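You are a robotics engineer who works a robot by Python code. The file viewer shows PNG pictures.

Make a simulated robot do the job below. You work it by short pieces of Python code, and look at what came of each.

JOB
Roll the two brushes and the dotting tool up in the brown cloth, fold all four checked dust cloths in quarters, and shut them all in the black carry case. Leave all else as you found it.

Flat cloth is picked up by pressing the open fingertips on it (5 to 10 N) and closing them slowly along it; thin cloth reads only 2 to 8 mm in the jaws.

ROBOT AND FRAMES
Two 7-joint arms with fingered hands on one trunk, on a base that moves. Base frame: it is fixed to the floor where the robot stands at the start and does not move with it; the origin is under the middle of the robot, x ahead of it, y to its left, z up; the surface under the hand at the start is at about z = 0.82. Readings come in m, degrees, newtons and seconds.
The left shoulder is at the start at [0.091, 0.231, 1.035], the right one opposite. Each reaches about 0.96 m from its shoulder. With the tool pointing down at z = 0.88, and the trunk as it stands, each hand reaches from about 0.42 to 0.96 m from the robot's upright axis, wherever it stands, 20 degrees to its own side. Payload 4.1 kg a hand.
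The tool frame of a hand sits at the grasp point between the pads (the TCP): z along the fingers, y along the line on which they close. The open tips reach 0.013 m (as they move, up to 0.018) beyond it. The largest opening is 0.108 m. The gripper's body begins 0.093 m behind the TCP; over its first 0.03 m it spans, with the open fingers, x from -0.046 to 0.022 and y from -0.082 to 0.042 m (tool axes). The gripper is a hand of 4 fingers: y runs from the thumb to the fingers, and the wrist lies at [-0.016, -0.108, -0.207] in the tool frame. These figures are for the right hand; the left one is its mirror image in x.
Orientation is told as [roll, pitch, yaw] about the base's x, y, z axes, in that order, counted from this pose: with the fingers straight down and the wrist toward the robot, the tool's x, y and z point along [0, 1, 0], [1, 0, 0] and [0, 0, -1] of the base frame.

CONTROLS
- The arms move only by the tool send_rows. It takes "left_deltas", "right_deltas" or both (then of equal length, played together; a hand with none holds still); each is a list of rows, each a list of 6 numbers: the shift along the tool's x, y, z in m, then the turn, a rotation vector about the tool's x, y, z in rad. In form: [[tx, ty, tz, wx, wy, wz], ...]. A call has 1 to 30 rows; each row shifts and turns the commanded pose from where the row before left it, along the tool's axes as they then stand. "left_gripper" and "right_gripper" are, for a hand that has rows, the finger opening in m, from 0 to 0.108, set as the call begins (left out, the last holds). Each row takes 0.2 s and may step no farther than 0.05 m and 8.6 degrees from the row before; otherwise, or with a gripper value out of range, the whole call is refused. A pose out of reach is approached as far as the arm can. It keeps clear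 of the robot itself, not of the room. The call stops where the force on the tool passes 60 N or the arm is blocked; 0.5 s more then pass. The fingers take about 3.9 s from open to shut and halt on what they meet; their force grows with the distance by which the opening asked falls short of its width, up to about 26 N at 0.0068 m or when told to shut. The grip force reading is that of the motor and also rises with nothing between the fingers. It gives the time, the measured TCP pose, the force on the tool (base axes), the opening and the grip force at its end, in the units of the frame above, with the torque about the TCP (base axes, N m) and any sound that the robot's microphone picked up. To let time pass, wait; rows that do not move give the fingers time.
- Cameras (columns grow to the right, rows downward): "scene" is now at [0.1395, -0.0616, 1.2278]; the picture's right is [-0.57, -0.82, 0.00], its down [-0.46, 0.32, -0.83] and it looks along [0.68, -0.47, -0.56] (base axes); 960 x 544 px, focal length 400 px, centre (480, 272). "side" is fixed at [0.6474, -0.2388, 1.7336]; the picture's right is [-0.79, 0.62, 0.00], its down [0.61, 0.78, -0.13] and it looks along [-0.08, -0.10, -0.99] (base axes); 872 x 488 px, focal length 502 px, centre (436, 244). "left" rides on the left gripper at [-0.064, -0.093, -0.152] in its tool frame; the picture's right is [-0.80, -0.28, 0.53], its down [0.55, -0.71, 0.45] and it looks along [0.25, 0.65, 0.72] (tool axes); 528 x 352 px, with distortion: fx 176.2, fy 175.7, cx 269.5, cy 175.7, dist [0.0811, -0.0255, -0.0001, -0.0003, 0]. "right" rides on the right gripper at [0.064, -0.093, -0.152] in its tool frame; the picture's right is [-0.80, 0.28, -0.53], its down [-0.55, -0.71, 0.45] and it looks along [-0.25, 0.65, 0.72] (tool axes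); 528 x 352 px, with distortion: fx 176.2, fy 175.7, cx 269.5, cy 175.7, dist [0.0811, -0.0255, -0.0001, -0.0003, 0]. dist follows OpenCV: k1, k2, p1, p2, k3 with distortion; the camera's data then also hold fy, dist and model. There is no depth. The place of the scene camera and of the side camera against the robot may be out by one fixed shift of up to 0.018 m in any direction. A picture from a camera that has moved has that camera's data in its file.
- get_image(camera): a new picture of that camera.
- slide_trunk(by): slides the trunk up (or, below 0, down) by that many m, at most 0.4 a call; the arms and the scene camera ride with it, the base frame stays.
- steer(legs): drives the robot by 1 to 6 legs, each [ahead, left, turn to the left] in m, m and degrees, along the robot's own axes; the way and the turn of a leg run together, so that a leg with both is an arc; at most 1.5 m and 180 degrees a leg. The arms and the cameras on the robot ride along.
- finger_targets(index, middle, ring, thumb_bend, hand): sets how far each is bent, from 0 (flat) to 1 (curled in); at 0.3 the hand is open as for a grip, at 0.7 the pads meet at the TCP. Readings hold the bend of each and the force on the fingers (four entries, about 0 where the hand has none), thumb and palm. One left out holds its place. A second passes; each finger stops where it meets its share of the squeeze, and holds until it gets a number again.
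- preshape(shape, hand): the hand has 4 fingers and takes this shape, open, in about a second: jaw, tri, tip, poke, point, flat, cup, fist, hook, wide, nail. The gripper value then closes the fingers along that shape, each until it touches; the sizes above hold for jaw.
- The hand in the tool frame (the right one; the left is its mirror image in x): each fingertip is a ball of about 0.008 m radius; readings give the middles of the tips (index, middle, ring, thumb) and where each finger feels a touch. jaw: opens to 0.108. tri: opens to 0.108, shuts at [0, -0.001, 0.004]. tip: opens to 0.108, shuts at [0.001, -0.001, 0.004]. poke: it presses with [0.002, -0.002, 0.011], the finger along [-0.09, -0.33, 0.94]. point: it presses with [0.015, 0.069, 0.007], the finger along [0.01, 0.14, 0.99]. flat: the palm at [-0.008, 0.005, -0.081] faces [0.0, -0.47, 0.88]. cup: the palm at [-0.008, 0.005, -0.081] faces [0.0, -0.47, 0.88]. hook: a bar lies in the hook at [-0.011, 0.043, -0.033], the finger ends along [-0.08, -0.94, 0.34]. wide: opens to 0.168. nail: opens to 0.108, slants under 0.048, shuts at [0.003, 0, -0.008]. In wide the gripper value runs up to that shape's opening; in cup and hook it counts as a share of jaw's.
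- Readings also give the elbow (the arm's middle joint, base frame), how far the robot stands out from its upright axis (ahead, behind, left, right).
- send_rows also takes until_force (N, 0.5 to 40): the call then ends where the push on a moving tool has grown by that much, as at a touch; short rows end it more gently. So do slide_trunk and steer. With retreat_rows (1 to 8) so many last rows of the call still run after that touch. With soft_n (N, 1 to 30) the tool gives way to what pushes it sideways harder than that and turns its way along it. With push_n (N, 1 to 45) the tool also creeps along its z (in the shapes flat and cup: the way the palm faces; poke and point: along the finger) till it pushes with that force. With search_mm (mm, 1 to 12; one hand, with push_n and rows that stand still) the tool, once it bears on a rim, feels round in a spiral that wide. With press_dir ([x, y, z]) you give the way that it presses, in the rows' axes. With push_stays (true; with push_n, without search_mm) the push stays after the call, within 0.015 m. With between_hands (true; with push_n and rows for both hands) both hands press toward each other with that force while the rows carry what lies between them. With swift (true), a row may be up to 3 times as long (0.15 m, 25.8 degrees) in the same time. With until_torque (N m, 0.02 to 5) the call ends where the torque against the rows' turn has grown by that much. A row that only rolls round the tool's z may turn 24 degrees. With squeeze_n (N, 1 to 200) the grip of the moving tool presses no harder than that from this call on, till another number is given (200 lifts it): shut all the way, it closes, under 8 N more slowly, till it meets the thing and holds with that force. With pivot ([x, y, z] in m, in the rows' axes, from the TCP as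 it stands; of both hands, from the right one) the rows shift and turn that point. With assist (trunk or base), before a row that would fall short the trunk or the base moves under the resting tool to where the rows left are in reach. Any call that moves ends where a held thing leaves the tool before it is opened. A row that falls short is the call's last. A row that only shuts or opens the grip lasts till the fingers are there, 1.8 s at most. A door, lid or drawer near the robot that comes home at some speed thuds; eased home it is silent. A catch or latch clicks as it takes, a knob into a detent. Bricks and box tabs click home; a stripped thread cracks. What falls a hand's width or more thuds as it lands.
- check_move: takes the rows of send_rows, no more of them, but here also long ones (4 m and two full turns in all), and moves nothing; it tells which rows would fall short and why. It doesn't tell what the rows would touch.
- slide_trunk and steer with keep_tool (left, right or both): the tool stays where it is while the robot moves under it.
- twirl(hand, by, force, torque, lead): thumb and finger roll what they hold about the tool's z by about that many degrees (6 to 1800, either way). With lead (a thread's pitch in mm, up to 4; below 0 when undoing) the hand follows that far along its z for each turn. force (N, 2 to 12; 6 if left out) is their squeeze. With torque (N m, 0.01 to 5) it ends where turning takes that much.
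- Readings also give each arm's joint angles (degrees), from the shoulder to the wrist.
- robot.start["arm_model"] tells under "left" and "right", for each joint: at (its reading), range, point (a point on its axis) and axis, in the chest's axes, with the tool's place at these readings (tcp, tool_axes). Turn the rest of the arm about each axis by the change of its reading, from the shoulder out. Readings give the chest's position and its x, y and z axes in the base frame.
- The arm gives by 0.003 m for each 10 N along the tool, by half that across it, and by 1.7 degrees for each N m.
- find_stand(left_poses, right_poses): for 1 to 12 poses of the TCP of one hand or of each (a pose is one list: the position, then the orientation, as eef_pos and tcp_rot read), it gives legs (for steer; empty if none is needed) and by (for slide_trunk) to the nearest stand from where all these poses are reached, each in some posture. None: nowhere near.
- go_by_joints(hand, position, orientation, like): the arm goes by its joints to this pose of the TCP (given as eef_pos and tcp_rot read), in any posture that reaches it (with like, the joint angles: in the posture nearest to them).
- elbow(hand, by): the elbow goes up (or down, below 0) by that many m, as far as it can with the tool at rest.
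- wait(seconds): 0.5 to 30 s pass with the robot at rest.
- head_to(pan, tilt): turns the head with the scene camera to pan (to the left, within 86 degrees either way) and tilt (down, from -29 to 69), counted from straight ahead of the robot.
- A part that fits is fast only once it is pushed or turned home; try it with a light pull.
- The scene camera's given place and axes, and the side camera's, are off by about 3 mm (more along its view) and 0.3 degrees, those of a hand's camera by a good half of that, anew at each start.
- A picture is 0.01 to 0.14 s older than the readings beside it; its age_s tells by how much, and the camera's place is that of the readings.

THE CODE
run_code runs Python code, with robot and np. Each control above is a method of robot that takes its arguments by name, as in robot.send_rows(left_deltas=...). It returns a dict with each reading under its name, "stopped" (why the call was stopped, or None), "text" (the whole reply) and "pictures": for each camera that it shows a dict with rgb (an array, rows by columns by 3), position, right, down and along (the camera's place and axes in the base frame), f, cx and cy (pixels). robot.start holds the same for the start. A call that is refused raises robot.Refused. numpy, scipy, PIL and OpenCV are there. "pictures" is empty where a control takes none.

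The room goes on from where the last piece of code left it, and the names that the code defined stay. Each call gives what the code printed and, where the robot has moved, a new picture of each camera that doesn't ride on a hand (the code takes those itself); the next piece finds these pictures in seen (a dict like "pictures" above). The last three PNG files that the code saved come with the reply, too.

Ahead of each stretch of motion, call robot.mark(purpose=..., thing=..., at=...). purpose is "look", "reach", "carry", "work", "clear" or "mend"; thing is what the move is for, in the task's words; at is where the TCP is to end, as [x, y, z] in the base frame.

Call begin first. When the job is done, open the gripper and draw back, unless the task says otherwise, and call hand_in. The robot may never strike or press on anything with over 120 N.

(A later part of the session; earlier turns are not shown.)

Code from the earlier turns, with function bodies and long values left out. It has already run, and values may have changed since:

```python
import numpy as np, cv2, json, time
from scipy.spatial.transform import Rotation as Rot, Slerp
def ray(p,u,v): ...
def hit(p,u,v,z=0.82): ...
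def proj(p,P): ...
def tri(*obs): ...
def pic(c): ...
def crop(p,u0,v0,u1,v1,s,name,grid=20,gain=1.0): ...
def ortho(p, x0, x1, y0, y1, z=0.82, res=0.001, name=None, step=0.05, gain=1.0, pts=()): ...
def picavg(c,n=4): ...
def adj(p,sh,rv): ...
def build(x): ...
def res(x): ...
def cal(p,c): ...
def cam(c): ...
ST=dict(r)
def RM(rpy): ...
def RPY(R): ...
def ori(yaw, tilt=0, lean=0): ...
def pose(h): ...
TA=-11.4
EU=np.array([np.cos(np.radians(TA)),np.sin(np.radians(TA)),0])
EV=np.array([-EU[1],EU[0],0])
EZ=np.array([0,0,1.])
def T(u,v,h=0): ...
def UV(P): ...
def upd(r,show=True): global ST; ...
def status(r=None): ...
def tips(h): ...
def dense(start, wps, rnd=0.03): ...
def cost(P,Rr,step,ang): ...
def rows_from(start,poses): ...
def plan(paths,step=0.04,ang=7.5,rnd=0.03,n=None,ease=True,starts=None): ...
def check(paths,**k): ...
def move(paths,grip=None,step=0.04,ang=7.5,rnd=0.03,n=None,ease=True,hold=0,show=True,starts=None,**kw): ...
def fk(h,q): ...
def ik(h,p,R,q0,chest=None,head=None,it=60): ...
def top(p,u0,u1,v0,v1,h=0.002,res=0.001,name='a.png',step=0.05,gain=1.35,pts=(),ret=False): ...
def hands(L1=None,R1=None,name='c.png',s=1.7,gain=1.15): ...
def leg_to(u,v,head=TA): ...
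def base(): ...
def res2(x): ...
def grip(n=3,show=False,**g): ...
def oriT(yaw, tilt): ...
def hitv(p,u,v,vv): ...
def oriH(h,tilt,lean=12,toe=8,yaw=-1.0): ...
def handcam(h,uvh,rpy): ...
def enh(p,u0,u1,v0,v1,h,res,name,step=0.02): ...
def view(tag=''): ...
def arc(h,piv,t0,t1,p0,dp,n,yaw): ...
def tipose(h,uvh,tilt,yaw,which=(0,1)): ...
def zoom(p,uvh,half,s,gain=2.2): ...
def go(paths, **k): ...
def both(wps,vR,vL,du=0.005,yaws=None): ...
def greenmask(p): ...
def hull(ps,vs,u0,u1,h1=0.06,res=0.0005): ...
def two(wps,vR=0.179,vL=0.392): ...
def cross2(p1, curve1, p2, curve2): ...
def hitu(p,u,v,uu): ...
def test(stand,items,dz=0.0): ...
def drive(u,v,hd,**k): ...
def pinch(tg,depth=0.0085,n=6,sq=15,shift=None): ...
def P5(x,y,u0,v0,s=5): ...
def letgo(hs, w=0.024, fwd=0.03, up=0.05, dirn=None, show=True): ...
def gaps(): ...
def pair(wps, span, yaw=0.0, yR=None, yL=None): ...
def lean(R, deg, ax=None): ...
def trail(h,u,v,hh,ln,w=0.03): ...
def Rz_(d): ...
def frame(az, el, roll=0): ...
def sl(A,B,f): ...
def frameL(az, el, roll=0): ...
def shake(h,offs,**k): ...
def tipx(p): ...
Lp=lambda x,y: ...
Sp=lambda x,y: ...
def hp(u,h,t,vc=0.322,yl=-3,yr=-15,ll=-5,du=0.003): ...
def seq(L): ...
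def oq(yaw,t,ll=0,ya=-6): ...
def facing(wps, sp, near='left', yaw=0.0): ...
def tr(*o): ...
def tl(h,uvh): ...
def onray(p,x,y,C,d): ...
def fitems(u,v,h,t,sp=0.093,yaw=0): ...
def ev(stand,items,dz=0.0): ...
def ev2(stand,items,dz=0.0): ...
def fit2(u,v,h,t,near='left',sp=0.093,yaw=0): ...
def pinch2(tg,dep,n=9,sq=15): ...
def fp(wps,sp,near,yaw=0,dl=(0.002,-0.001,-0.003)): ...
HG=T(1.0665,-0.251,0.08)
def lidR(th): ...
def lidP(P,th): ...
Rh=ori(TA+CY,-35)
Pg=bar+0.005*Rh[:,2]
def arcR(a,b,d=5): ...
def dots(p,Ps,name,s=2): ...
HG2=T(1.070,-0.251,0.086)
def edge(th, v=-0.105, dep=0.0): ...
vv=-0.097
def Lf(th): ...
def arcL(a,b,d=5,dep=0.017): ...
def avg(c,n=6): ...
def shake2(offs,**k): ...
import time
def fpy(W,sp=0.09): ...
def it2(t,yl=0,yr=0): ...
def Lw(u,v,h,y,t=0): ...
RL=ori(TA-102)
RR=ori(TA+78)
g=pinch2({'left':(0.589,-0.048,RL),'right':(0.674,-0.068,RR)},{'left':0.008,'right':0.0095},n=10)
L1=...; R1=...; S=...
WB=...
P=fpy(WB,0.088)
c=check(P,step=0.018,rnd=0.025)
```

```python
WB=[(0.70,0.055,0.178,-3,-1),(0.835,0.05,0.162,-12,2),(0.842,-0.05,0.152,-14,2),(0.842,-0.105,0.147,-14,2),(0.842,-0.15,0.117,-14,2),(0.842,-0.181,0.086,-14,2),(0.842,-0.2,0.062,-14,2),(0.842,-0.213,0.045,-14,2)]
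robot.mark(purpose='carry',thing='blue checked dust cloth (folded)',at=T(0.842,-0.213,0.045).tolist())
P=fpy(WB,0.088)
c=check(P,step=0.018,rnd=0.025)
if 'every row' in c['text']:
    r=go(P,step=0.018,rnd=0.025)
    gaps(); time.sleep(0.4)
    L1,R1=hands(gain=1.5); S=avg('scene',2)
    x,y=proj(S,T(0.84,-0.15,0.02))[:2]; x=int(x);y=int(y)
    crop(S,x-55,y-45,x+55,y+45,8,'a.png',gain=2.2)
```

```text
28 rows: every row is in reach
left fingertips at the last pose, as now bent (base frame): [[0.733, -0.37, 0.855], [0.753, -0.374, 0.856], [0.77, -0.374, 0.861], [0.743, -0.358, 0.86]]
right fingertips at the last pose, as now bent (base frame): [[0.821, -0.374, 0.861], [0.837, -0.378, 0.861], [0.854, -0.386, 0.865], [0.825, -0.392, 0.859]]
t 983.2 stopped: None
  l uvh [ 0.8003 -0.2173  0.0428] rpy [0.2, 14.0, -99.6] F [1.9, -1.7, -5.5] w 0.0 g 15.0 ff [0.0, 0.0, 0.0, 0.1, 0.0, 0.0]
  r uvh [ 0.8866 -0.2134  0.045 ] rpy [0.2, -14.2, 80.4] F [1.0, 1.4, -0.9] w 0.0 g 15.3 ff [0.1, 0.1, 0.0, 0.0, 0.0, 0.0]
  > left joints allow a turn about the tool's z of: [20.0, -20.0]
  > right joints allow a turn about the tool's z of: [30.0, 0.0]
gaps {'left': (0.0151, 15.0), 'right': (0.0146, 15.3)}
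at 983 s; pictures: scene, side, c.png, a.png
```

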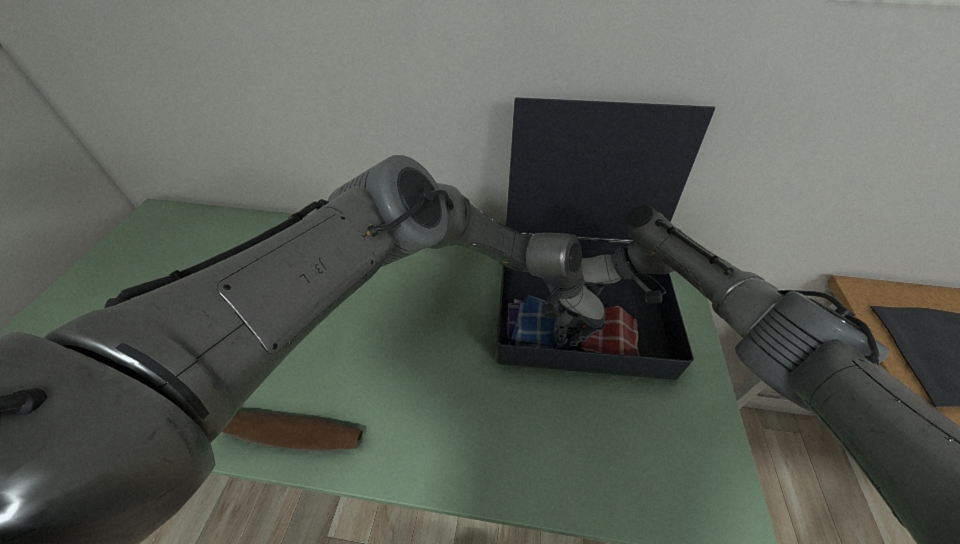

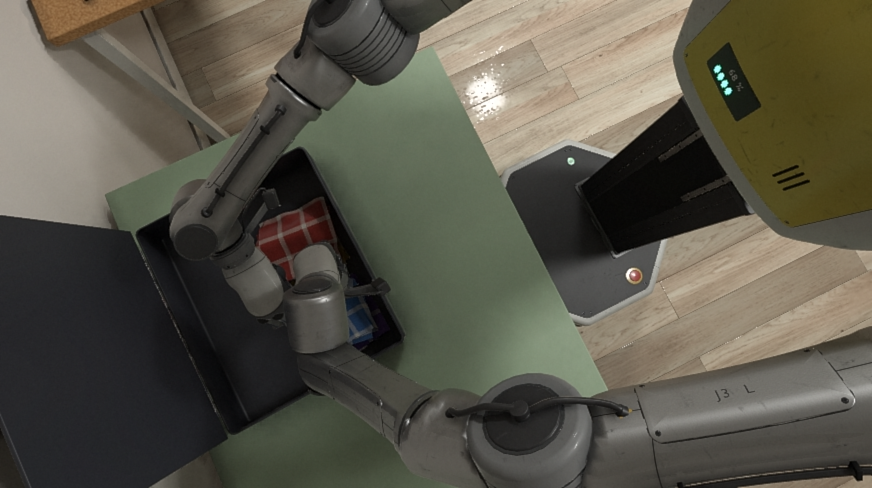

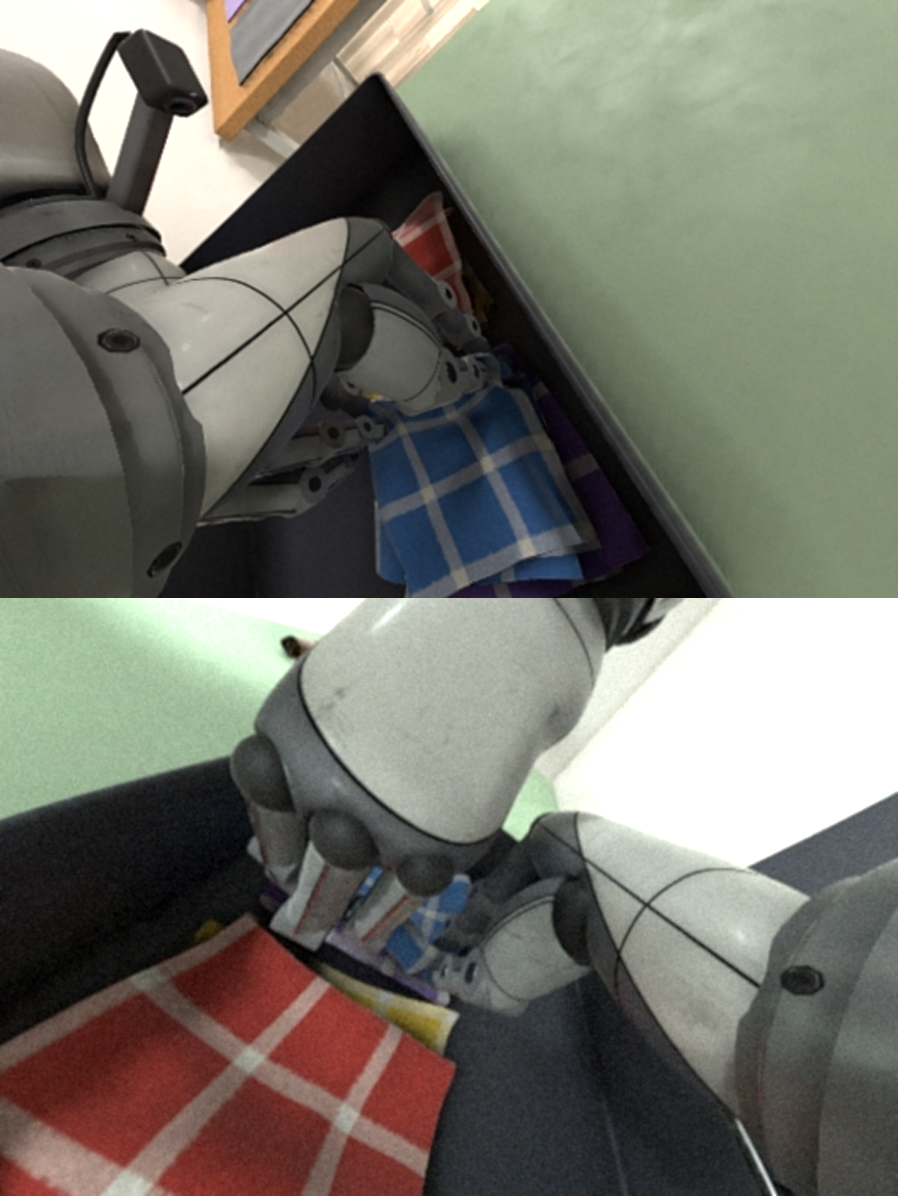

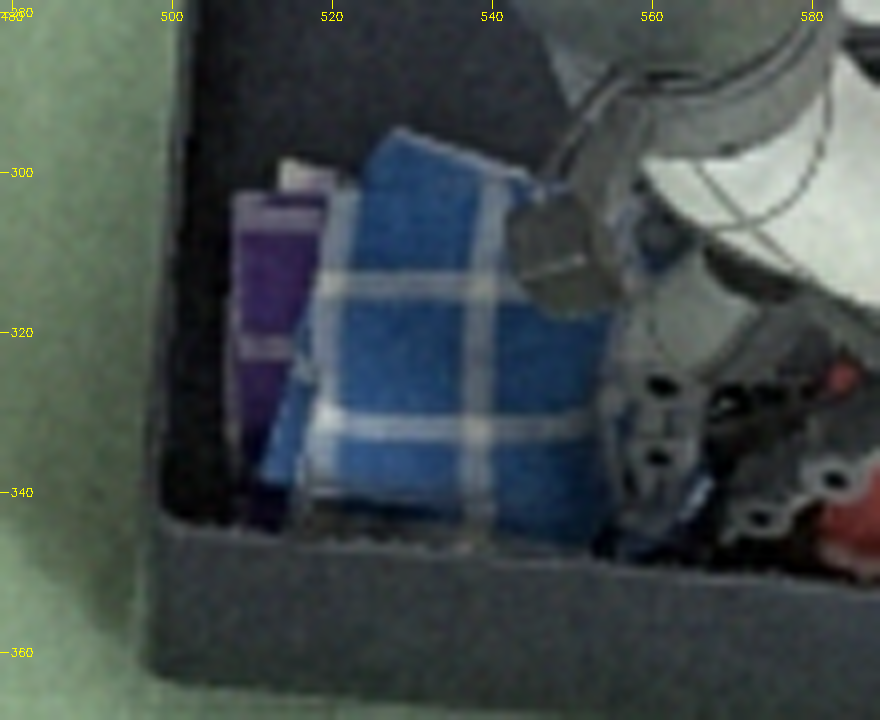

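```python
robot.mark(purpose='clear',thing='blue checked dust cloth (folded)',at=T(0.79,-0.17,0.16).tolist())
r=grip(n=5,left=0.026,right=0.026)
P=fp([(0.842,-0.224,0.066,-12),(0.842,-0.228,0.09,-8),(0.838,-0.222,0.13,-3),(0.79,-0.17,0.165,0)],0.09,'left',yaw=1)
r=go(P,step=0.02,rnd=0.015)
time.sleep(0.4)
L1,R1=hands(gain=1.4); S=avg('scene',2); D=cam('side')
top(L1,0.73,0.97,-0.30,-0.06,h=0.026,res=0.0003,name='a.png',step=0.02,gain=1.8)
top(R1,0.73,0.97,-0.30,-0.06,h=0.026,res=0.0003,name='b.png',step=0.02,gain=1.6)
```

```text
t 988.9 stopped: None
  l uvh [ 0.7466 -0.1712  0.1637] rpy [-0.1, 0.4, -100.3] F [-0.9, 0.1, -4.7] w 0.0273 g 0.1 ff [0.0, 0.0, 0.1, 0.0, 0.0, 0.1]
  r uvh [ 0.8348 -0.1694  0.1659] rpy [0.2, -0.1, 79.2] F [3.1, 0.0, -1.7] w 0.0282 g 0.1 ff [0.0, 0.1, 0.0, 0.0, 0.1, 0.0]
  > left joints allow a turn about the tool's z of: [70.0, -110.0]
  > right joints allow a turn about the tool's z of: [80.0, -120.0]
at 989 s; pictures: scene, side, c.png, a.png, b.png
```

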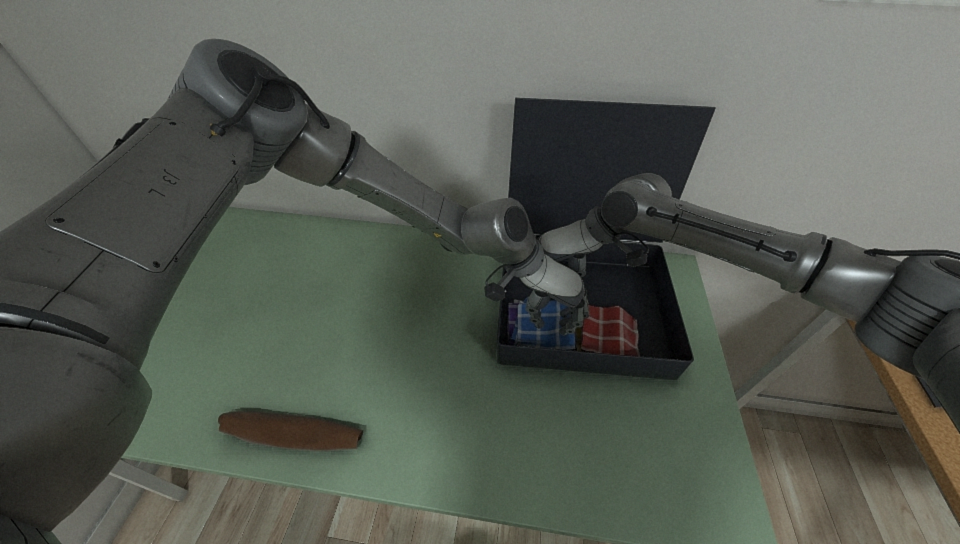

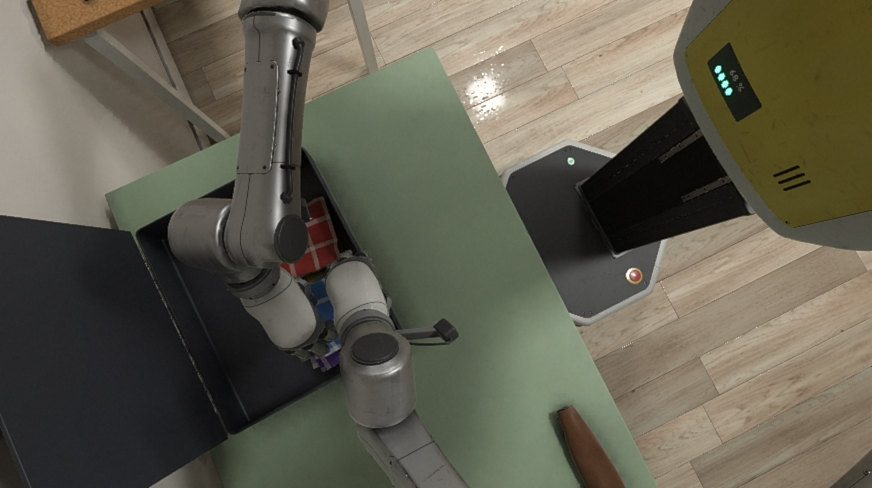

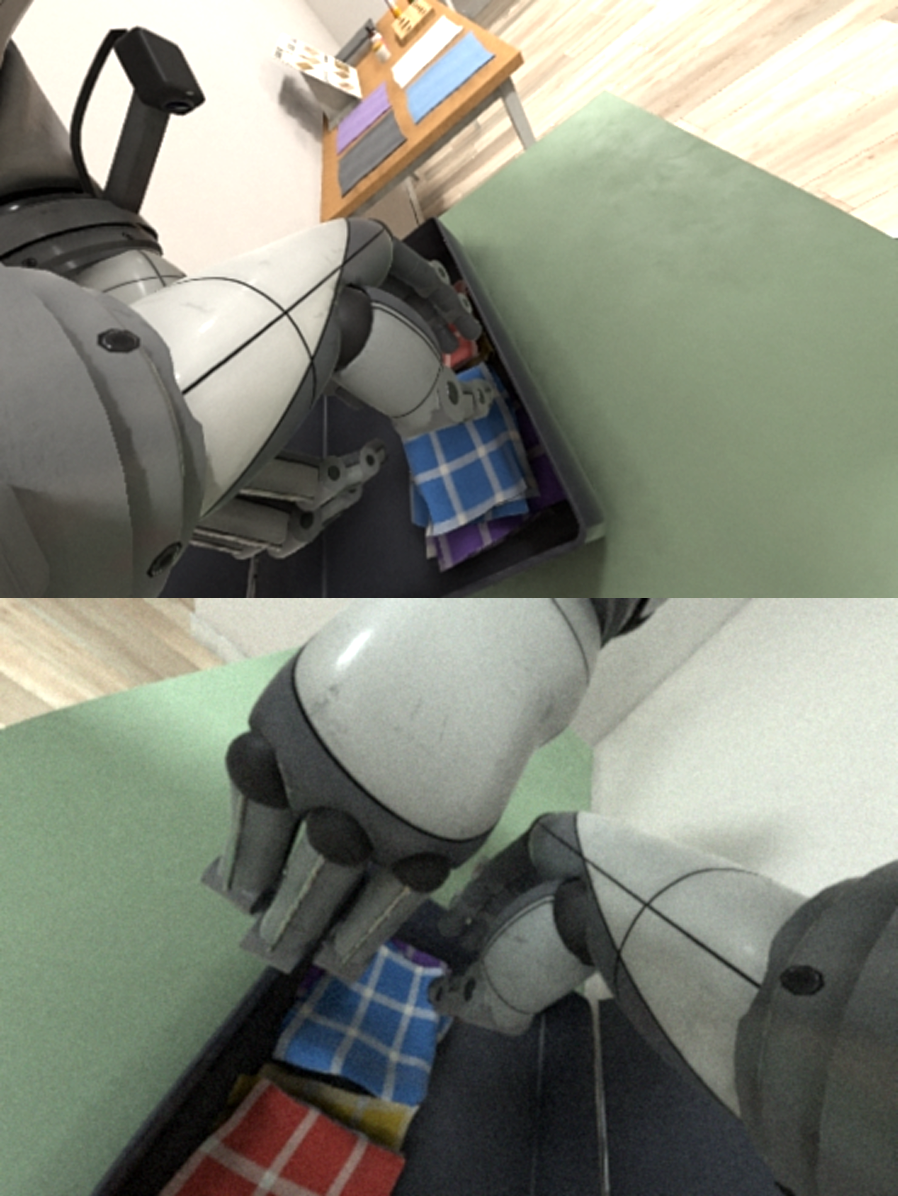

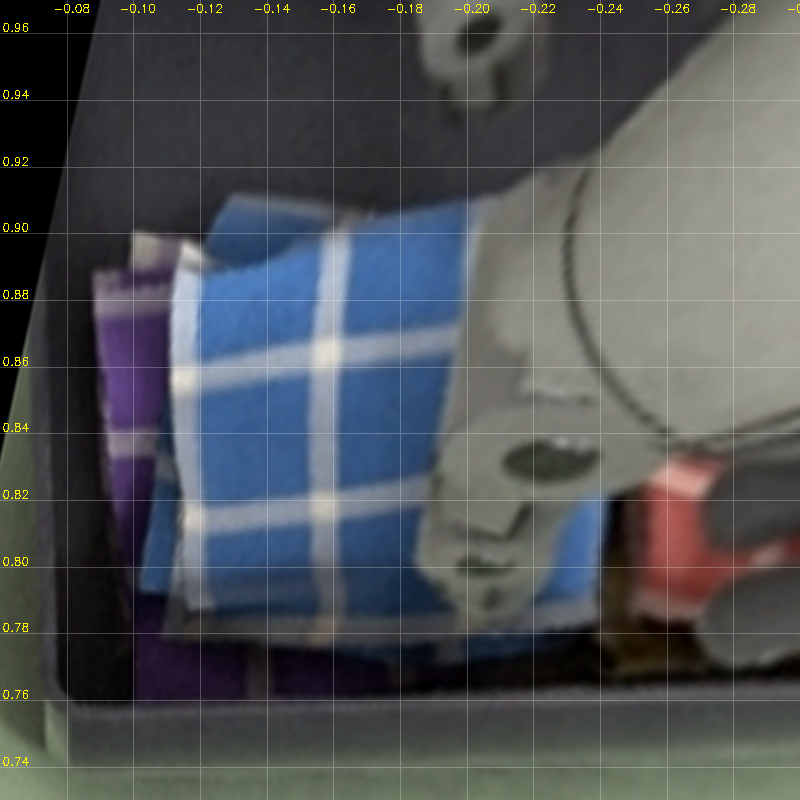

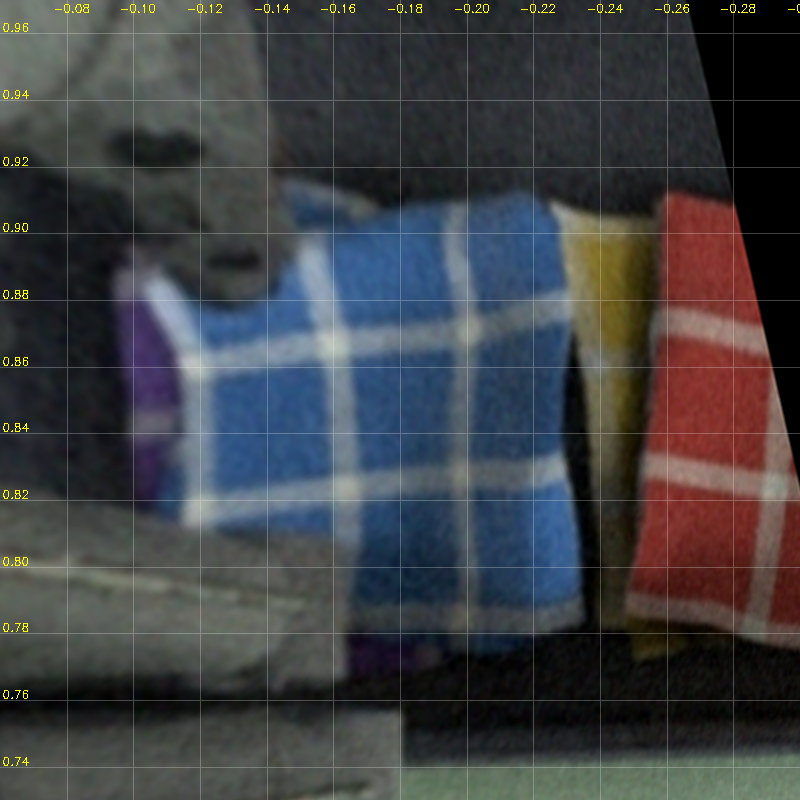

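```python
top(S,0.47,0.65,0.10,0.48,h=0.015,res=0.00035,name='a.png',step=0.02,gain=2.0)
def two(u,v,h,t=0,yaw=0,sp=0.211,yl=0,yr=0):
    a=np.radians(yaw); ax=-np.sin(a)*EU+np.cos(a)*EV; Q=Rot.from_rotvec(np.radians(t)*ax).as_matrix()
    return {'left':(T(u,v,h)+ax*sp/2,Q@ori(TA+yaw+yl)),'right':(T(u,v,h)-ax*sp/2,Q@ori(TA+yaw+yr))}
PA={'left':[Lw(0.70,0.05,0.17,-70),Lw(0.60,0.33,0.14,-15),Lw(0.55,0.391,0.06,0)],'right':[Lw(0.78,-0.08,0.17,80),Lw(0.62,0.11,0.14,25),Lw(0.55,0.18,0.06,0)]}
c=check(PA,step=0.04)
PB=seq([two(0.55,0.2855,0.01),two(0.56,0.28,0.08),two(0.7,0.1,0.16),two(0.93,-0.24,0.16,-15,2),two(0.99,-0.255,0.1,-20,2),two(0.975,-0.255,0.025,-20,2)])
c=check({k:PA[k]+PB[k] for k in PA},step=0.045)
```

```text
18 rows: right hand would fall short: row 17, 18 (row 17: the arm would meet the robot's body; short by 0.012 m and 2.0 degrees; no clear posture reaches the last pose from here; it does with the base 0.071 m ahead and 0.071 to the left; it does with the tool turned by [12.0, 8.0, 0.0] degrees about the base axes; with assist the robot looks for a place from which the rows are in reach)
left fingertips at the last pose, as now bent (base frame): [[0.638, 0.262, 0.872], [0.642, 0.279, 0.872], [0.645, 0.297, 0.876], [0.598, 0.279, 0.873]]
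right fingertips at the last pose, as now bent (base frame): [[0.595, 0.07, 0.875], [0.592, 0.054, 0.875], [0.589, 0.036, 0.879], [0.552, 0.07, 0.875]]
37 rows: right hand would fall short: row 12, 13, 14 (row 12: the arm would meet the robot's body; short by 0.011 m and 2.0 degrees; another posture of the arm reaches the last pose; with assist the robot looks for a place from which the rows are in reach)
left fingertips at the last pose, as now bent (base frame): [[0.942, -0.352, 0.849], [0.945, -0.335, 0.849], [0.947, -0.317, 0.852], [0.903, -0.337, 0.835]]
right fingertips at the last pose, as now bent (base frame): [[0.912, -0.542, 0.85], [0.909, -0.559, 0.85], [0.905, -0.576, 0.854], [0.87, -0.545, 0.836]]
at 989 s; pictures: scene, side, a.png
```

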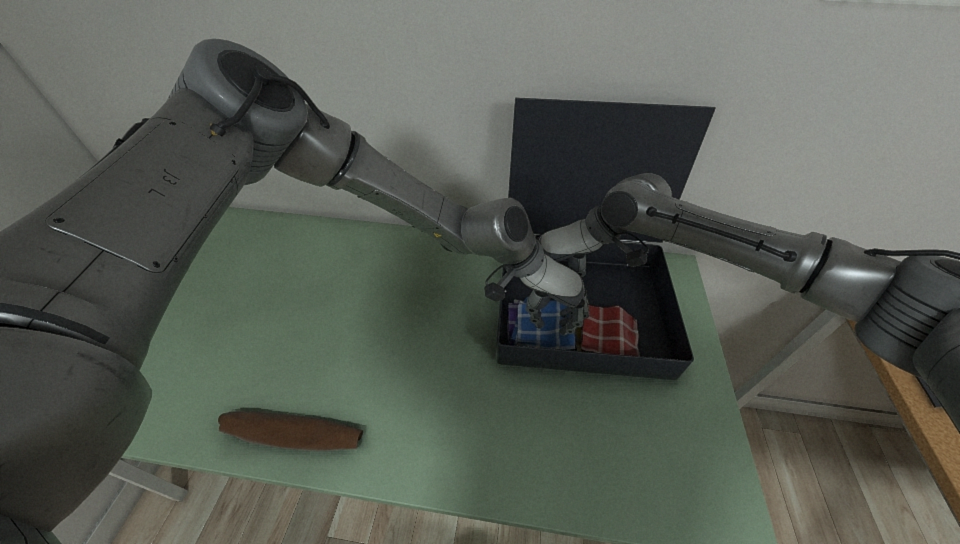

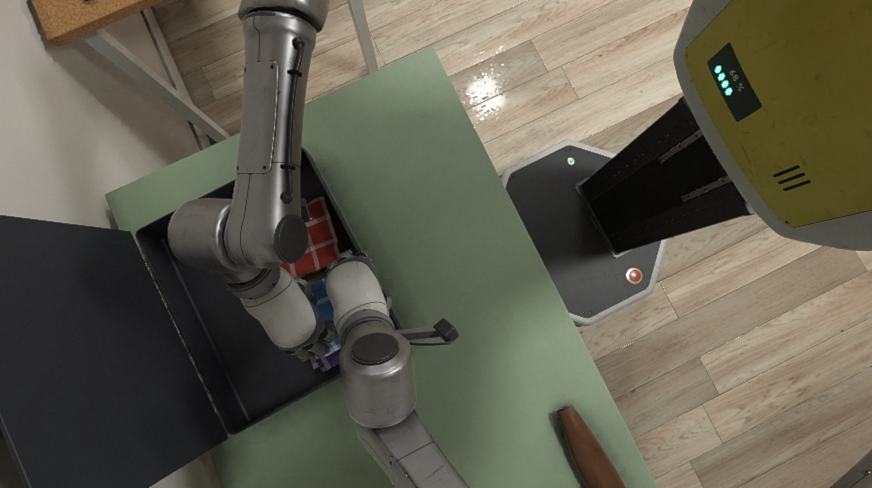

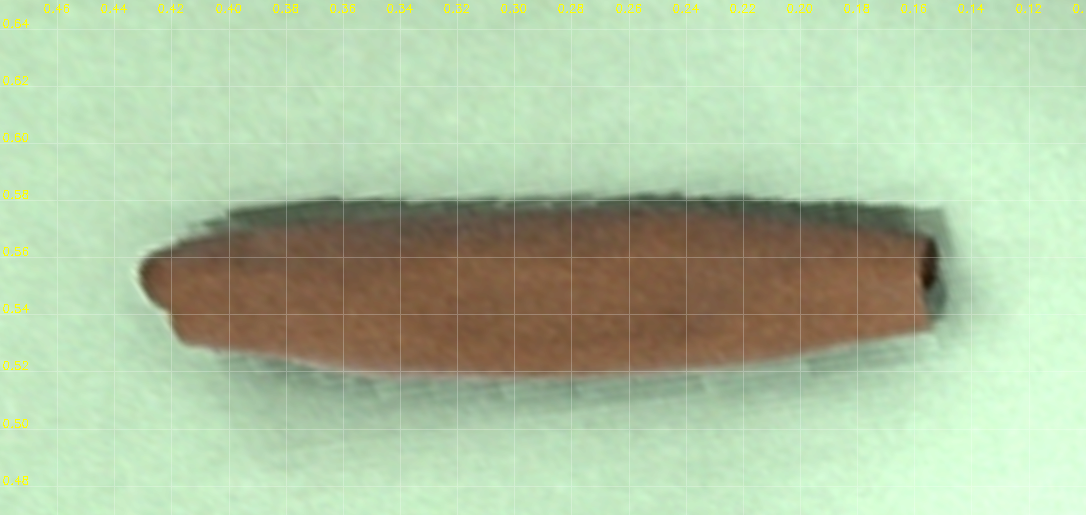

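```python
def up_(P,dz): return {k:[(p+dz*EZ,R) for p,R in v] for k,v in P.items()}
for dz,yr in [(0.1,0),(0.1,8),(0.15,0)]:
    PA={'left':[Lw(0.70,0.05,0.17+dz-0.1,-70),Lw(0.60,0.33,0.07+dz,-15),Lw(0.55,0.391,0.06+dz,0)],'right':[Lw(0.78,-0.08,0.17+dz-0.1,80),Lw(0.62,0.11,0.07+dz,25),Lw(0.55,0.18,0.06+dz,yr)]}
    PB=up_(seq([two(0.55,0.2855,0.01,yr=yr),two(0.56,0.28,0.08,yr=yr),two(0.7,0.1,0.16,yr=yr),two(0.93,-0.24,0.16,-15,2,yr=yr),two(0.99,-0.255,0.1,-20,2,yr=yr),two(0.975,-0.255,0.025,-20,2,yr=yr)]),dz)
    print(dz,yr); c=check({k:PA[k]+PB[k] for k in PA},step=0.045,rnd=0.004)
```

```text
0.1 0
38 rows: right hand would fall short: row 12, 13, 14 (row 12: the arm would meet the robot's body; short by 0.009 m and 2.0 degrees; another posture of the arm reaches the last pose; with assist the robot looks for a place from which the rows are in reach)
left fingertips at the last pose, as now bent (base frame): [[0.942, -0.352, 0.949], [0.945, -0.334, 0.949], [0.947, -0.316, 0.953], [0.904, -0.336, 0.935]]
right fingertips at the last pose, as now bent (base frame): [[0.91, -0.542, 0.951], [0.908, -0.559, 0.951], [0.903, -0.576, 0.954], [0.869, -0.545, 0.937]]
0.1 8
37 rows: right hand would fall short: row 12 (row 12: the arm would meet the robot's body; short by 0.01 m and 1.0 degrees; another posture of the arm reaches the last pose; with assist the robot looks for a place from which the rows are in reach)
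left fingertips at the last pose, as now bent (base frame): [[0.942, -0.351, 0.949], [0.945, -0.334, 0.949], [0.947, -0.316, 0.953], [0.903, -0.336, 0.935]]
right fingertips at the last pose, as now bent (base frame): [[0.91, -0.539, 0.95], [0.909, -0.556, 0.951], [0.907, -0.574, 0.955], [0.869, -0.548, 0.937]]
0.15 0
38 rows: right hand would fall short: row 12, 13, 14 (row 12: the arm would meet the robot's body; short by 0.009 m and 2.0 degrees; another posture of the arm reaches the last pose; with assist the robot looks for a place from which the rows are in reach)
left fingertips at the last pose, as now bent (base frame): [[0.942, -0.351, 0.999], [0.945, -0.333, 0.999], [0.947, -0.315, 1.003], [0.903, -0.336, 0.985]]
right fingertips at the last pose, as now bent (base frame): [[0.91, -0.542, 1.0], [0.908, -0.559, 1.0], [0.904, -0.576, 1.004], [0.869, -0.544, 0.986]]
at 989 s; pictures: scene, side
```

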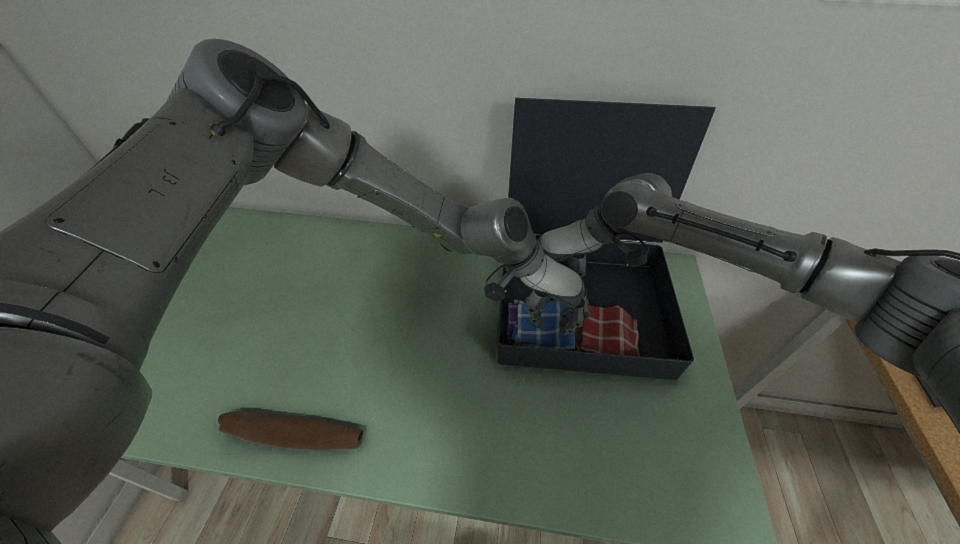

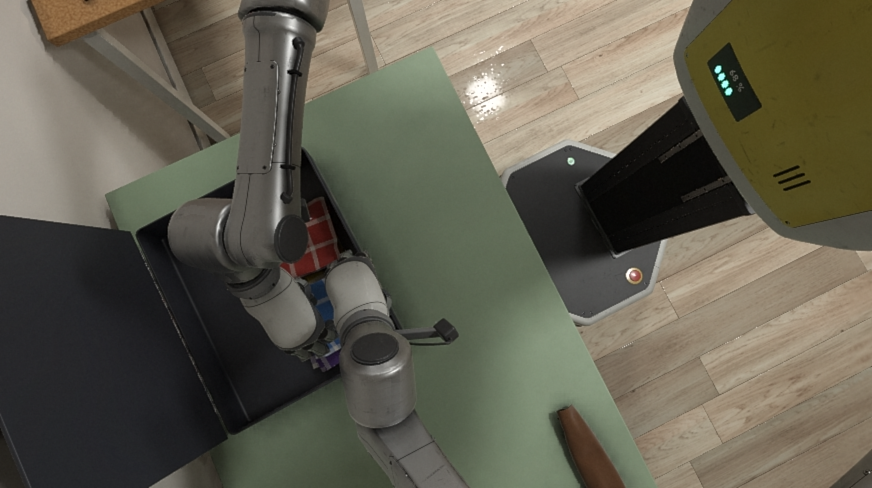

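```python
status()
S=cam('scene'); D=cam('side')
from PIL import Image
Image.fromarray(S['rgb']).save('s.png'); Image.fromarray(D['rgb']).save('d.png')
```

```text
t 988.9 stopped: None
  l uvh [ 0.7466 -0.1712  0.1637] rpy [-0.1, 0.4, -100.3] F [-0.9, 0.1, -4.7] w 0.0273 g 0.1 ff [0.0, 0.0, 0.1, 0.0, 0.0, 0.1]
  r uvh [ 0.8348 -0.1694  0.1659] rpy [0.2, -0.1, 79.2] F [3.1, 0.0, -1.7] w 0.0282 g 0.1 ff [0.0, 0.1, 0.0, 0.0, 0.1, 0.0]
  > left joints allow a turn about the tool's z of: [70.0, -110.0]
  > right joints allow a turn about the tool's z of: [80.0, -120.0]
at 989 s; pictures: s.png, d.png
```

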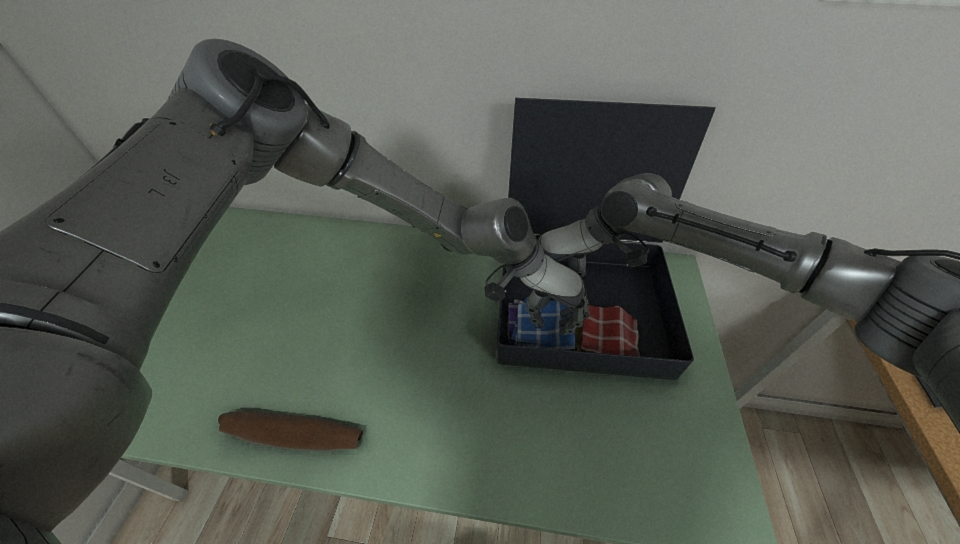

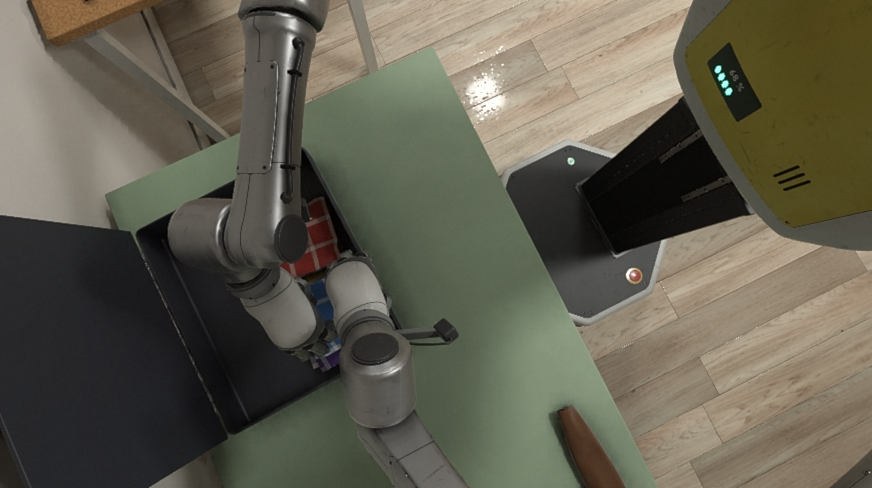

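```python
top(S,0.45,0.70,0.08,0.50,h=0.02,res=0.0005,name='a.png',step=0.02)
top(D,0.45,0.70,0.08,0.50,h=0.02,res=0.0005,name='b.png',step=0.02)
print(ST['left_joints'] if 'left_joints' in ST else [k for k in ST])
```

```text
['stopped', 'text', 'time', 'left_eef_pos', 'left_tcp_rot', 'left_contact_force', 'left_moment', 'left_gripper_width', 'left_grip_force', 'left_shape', 'left_bend', 'left_finger forces', 'left_fingertips', 'left_joint angles', 'left_elbow', 'right_eef_pos', 'right_tcp_rot', 'right_contact_force', 'right_moment', 'right_gripper_width', 'right_grip_force', 'right_shape', 'right_bend', 'right_finger forces', 'right_fingertips', 'right_joint angles', 'right_elbow', 'trunk travel left (down, up)', 'robot x, y, heading', 'stands out', 'chest position', 'chest axes', 'head pan, tilt', 'pictures', 'left_mean force', 'right_mean force', "left joints allow a turn about the tool's z of", "right joints allow a turn about the tool's z of", 'left_touch', 'right_touch', 'stopped in row 9 (right hand)', 'stopped in row 3 (right hand)', 'left hand out of reach, approached as far as the arm can']
at 989 s; pictures: a.png, b.png
```

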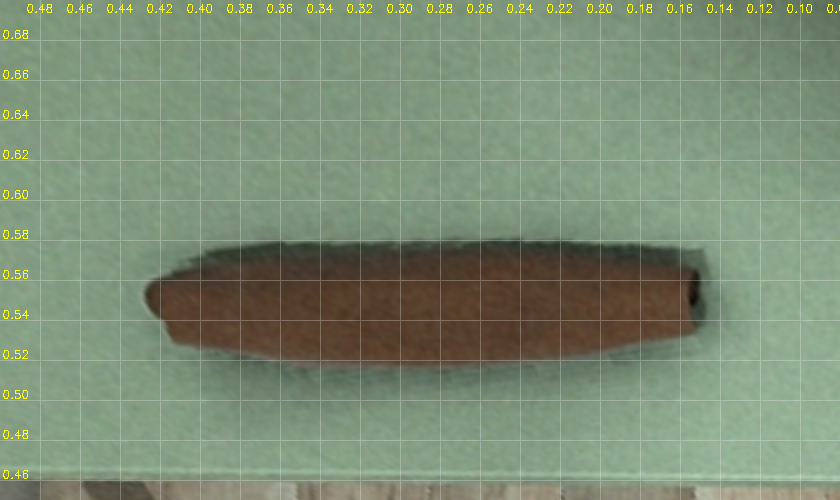

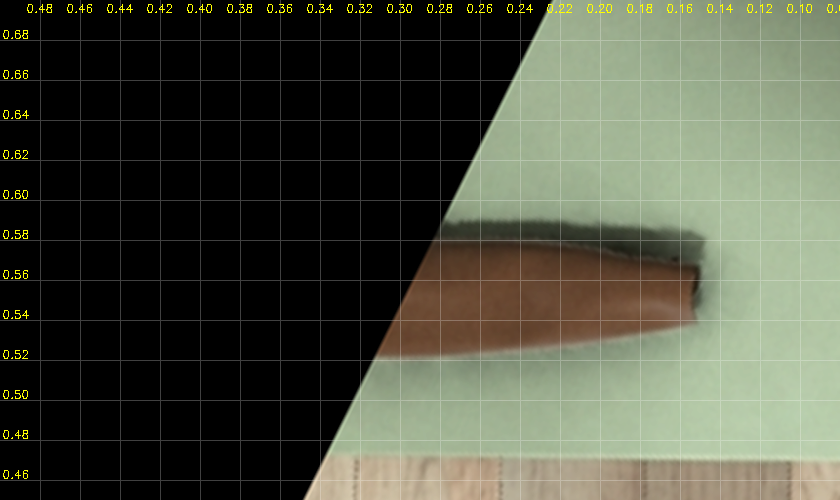

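```python
print(ST['left_joint angles'],ST['right_joint angles'],ST['trunk travel left (down, up)'],ST['chest position'], UV(ST['left_elbow']),UV(ST['right_elbow']))
for yr,ln,t in [(12,0,0),(0,-8,0),(8,-6,0),(0,0,12),(0,-6,8),(6,-6,8)]:
    Rr=lean(ori(TA+yr,t),ln); 
    pl=[Lw(0.70,0.05,0.17,-70),Lw(0.60,0.33,0.14,-15),Lw(0.55,0.391,0.06,0),Lw(0.55,0.391,0.01,0)]
    pr=[Lw(0.78,-0.08,0.17,80),Lw(0.62,0.11,0.14,25),(T(0.55,0.18,0.06),Rr),(T(0.55,0.18,0.01),Rr)]
    print((yr,ln,t),end=' '); c=check({'left':pl,'right':pr})
```

```text
[87.6, 31.2, -119.3, 85.7, -28.4, 15.2, 109.3] [60.5, 38.7, -67.3, 88.5, 93.5, -53.5, -39.8] [-0.891, 0.049] [0.1698, -0.1544, 1.384] [0.6589 0.1879 0.5735] [ 0.6041 -0.5117  0.4455]
(12, 0, 0) 19 rows: right hand would fall short: row 17, 18 (row 17: the arm would meet the robot's body; short by 0.004 m and 0.0 degrees; the last pose is in reach with the trunk moved by -0.1 m; with assist the robot looks for a place from which the rows are in reach)
left fingertips at the last pose, as now bent (base frame): [[0.638, 0.261, 0.822], [0.641, 0.279, 0.822], [0.645, 0.296, 0.826], [0.598, 0.279, 0.823]]
right fingertips at the last pose, as now bent (base frame): [[0.595, 0.075, 0.824], [0.595, 0.058, 0.825], [0.595, 0.04, 0.829], [0.552, 0.065, 0.825]]
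(0, -8, 0) 19 rows: right hand would fall short: row 18 (row 18: the arm would meet the robot's body; short by 0.038 m and 1.0 degrees; the last pose is in reach with the trunk moved by -0.1 m; with assist the robot looks for a place from which the rows are in reach)
left fingertips at the last pose, as now bent (base frame): [[0.637, 0.261, 0.822], [0.641, 0.279, 0.822], [0.645, 0.297, 0.826], [0.597, 0.279, 0.823]]
right fingertips at the last pose, as now bent (base frame): [[0.596, 0.071, 0.826], [0.593, 0.054, 0.823], [0.589, 0.036, 0.825], [0.552, 0.07, 0.825]]
(8, -6, 0) 19 rows: right hand would fall short: row 18 (row 18: the arm would meet the robot's body; short by 0.027 m and 1.0 degrees; the last pose is in reach with the trunk moved by -0.05 m; with assist the robot looks for a place from which the rows are in reach)
left fingertips at the last pose, as now bent (base frame): [[0.638, 0.261, 0.822], [0.641, 0.279, 0.822], [0.645, 0.296, 0.826], [0.598, 0.279, 0.823]]
right fingertips at the last pose, as now bent (base frame): [[0.595, 0.074, 0.826], [0.594, 0.057, 0.824], [0.593, 0.038, 0.826], [0.552, 0.067, 0.825]]
(0, 0, 12) 20 rows: right hand would fall short: row 18, 19, 20 (row 18: the arm would meet the robot's body; short by 0.008 m and 2.0 degrees; the last pose is in reach with the trunk moved by -0.15 m; with assist the robot looks for a place from which the rows are in reach)
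left fingertips at the last pose, as now bent (base frame): [[0.638, 0.261, 0.823], [0.642, 0.279, 0.823], [0.645, 0.297, 0.826], [0.598, 0.279, 0.824]]
right fingertips at the last pose, as now bent (base frame): [[0.595, 0.07, 0.82], [0.591, 0.054, 0.82], [0.589, 0.036, 0.824], [0.552, 0.07, 0.83]]
(0, -6, 8) 19 rows: right hand would fall short: row 18 (row 18: the arm would meet the robot's body; short by 0.019 m and 1.0 degrees; the last pose is in reach with the trunk moved by -0.05 m; with assist the robot looks for a place from which the rows are in reach)
left fingertips at the last pose, as now bent (base frame): [[0.637, 0.261, 0.823], [0.641, 0.279, 0.823], [0.645, 0.297, 0.826], [0.597, 0.279, 0.824]]
right fingertips at the last pose, as now bent (base frame): [[0.595, 0.071, 0.823], [0.592, 0.054, 0.821], [0.589, 0.036, 0.823], [0.552, 0.07, 0.829]]
(6, -6, 8) 19 rows: right hand would fall short: row 18 (row 18: the arm would meet the robot's body; short by 0.009 m and 0.0 degrees; the last pose is in reach with the trunk moved by -0.05 m; with assist the robot looks for a place from which the rows are in reach)
left fingertips at the last pose, as now bent (base frame): [[0.638, 0.261, 0.822], [0.641, 0.279, 0.822], [0.645, 0.297, 0.826], [0.597, 0.279, 0.823]]
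right fingertips at the last pose, as now bent (base frame): [[0.595, 0.073, 0.823], [0.593, 0.056, 0.821], [0.592, 0.038, 0.823], [0.552, 0.068, 0.828]]
at 989 s; pictures: scene, side
```

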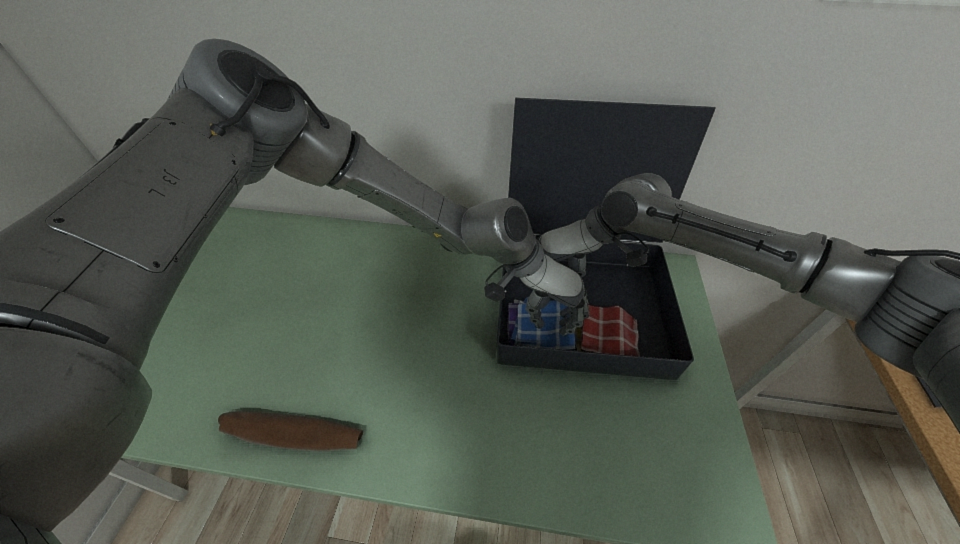

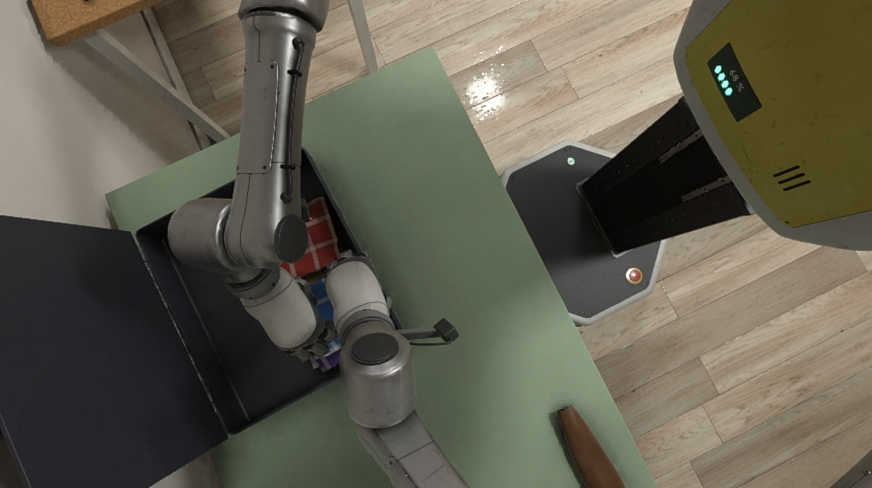

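```python
for n in ['B0','B1','HG','HG2','Pg','Rh','cu','cv','vv']:
    print(n, globals().get(n))
print(UV(HG),UV(HG2),UV(Pg))
print(ST['stands out'])
items=[('left',*Lw(0.55,0.391,0.01,0)),('right',*Lw(0.55,0.18,0.01,0))]
d=two(0.98,-0.255,0.025,-20,2); items+=[('left',*d['left']),('right',*d['right'])]
items+=[('left',edge(96,vv,-0.03),Lf(96)),('left',edge(53,vv,0.017),Lf(53)),('right',lidP(Pg,50),lidR(50)@Rh),('right',Pg,Rh)]
for st in [(0.1914,-0.117,0),(0.16,-0.02,0),(0.19,0.0,0),(0.15,-0.05,0),(0.19,-0.117,12)]:
    for dz in (0,-0.1,-0.19):
        print(st,dz,ev2(st,items,dz))
```

```text
B0 (0.099, -0.094, -0.5)
B1 (0.1914, -0.1174, -0.1)
HG [ 0.9958 -0.4568  0.9005]
HG2 [ 0.9993 -0.4575  0.9065]
Pg [ 0.7137 -0.4111  0.9334]
Rh [[ 0.1633  0.8082  0.5659]
 [ 0.9866 -0.1338 -0.0937]
 [-0.      0.5736 -0.8192]]
cu [ 0.9866 -0.1633  0.    ]
cv [0.1633 0.9866 0.    ]
vv -0.097
[ 1.0665 -0.251   0.08  ] [ 1.07  -0.251  0.086] [ 0.7809 -0.2619  0.1129]
[0.71, 0.29, 0.38, 0.47]
(0.1914, -0.117, 0) 0 [42, 0, 22, 48, 49, 36, 47, 42]
(0.1914, -0.117, 0) -0.1 [30, 4, 32, 61, 54, 29, 43, 26]
(0.1914, -0.117, 0) -0.19 [22, 7, 39, 55, 56, 25, 38, 15]
(0.16, -0.02, 0) 0 [33, 15, -128, 41, 33, 40, 50, 45]
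(0.16, -0.02, 0) -0.1 [17, 12, 13, 62, 37, 36, 45, 29]
(0.16, -0.02, 0) -0.19 [6, 16, 23, 65, 37, 33, 39, 17]
(0.19, 0.0, 0) 0 [29, 17, -82, 48, 35, 38, 47, 42]
(0.19, 0.0, 0) -0.1 [13, 11, 14, 69, 38, 31, 45, 25]
(0.19, 0.0, 0) -0.19 [1, 13, 23, 59, 40, 29, 39, 13]
(0.15, -0.05, 0) 0 [36, 11, -123, 37, 36, 44, 50, 46]
(0.15, -0.05, 0) -0.1 [21, 13, 17, 61, 39, 38, 44, 30]
(0.15, -0.05, 0) -0.19 [10, 18, 27, 66, 40, 36, 38, 18]
(0.19, -0.117, 12) 0 [41, 9, -68, 61, 30, 40, 37, 36]
(0.19, -0.117, 12) -0.1 [26, 9, 15, 58, 34, 38, 36, 20]
(0.19, -0.117, 12) -0.19 [15, 16, 23, 46, 35, 35, 37, 8]
at 989 s; pictures: none, as the robot has not moved
```

```python
def up(p,dz): return (p[0]+EZ*dz,p[1])
for dz,yr,ln in [(0.12,8,0),(0.12,11,0),(0.15,8,0),(0.15,5,-2),(0.12,8,-3)]:
    Rr=lean(ori(TA+yr),ln)
    pl=[Lw(0.70,0.05,0.18,-70),Lw(0.60,0.33,0.19,-15),Lw(0.55,0.391,0.06+dz,0),Lw(0.55,0.391,0.01+dz,0)]
    pr=[Lw(0.78,-0.08,0.18,80),Lw(0.62,0.11,0.19,25),(T(0.55,0.18,0.06+dz),Rr),(T(0.55,0.18,0.01+dz),Rr)]
    car=seq([two(0.56,0.28,0.08,yr=yr),two(0.7,0.1,0.16,yr=yr/2),two(0.93,-0.24,0.16,-15,2),two(0.99,-0.255,0.1,-20,2),two(0.975,-0.255,0.025,-20,2)])
    pl+=[up(p,dz) for p in car['left']]; pr+=[up(p,dz) for p in car['right']]
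    print((dz,yr,ln),end=' ')
    rows=plan({'left':pl,'right':pr},step=0.08,ang=15)
    c=robot.check_move(left_deltas=rows['left'],right_deltas=rows['right']); print(len(rows['left']),c['text'].split('\n')[0])
```

```text
(0.12, 8, 0) 20 every row is in reach
(0.12, 11, 0) 20 every row is in reach
(0.15, 8, 0) 20 every row is in reach
(0.15, 5, -2) 21 every row is in reach
(0.12, 8, -3) 20 every row is in reach
at 989 s; pictures: scene, side
```

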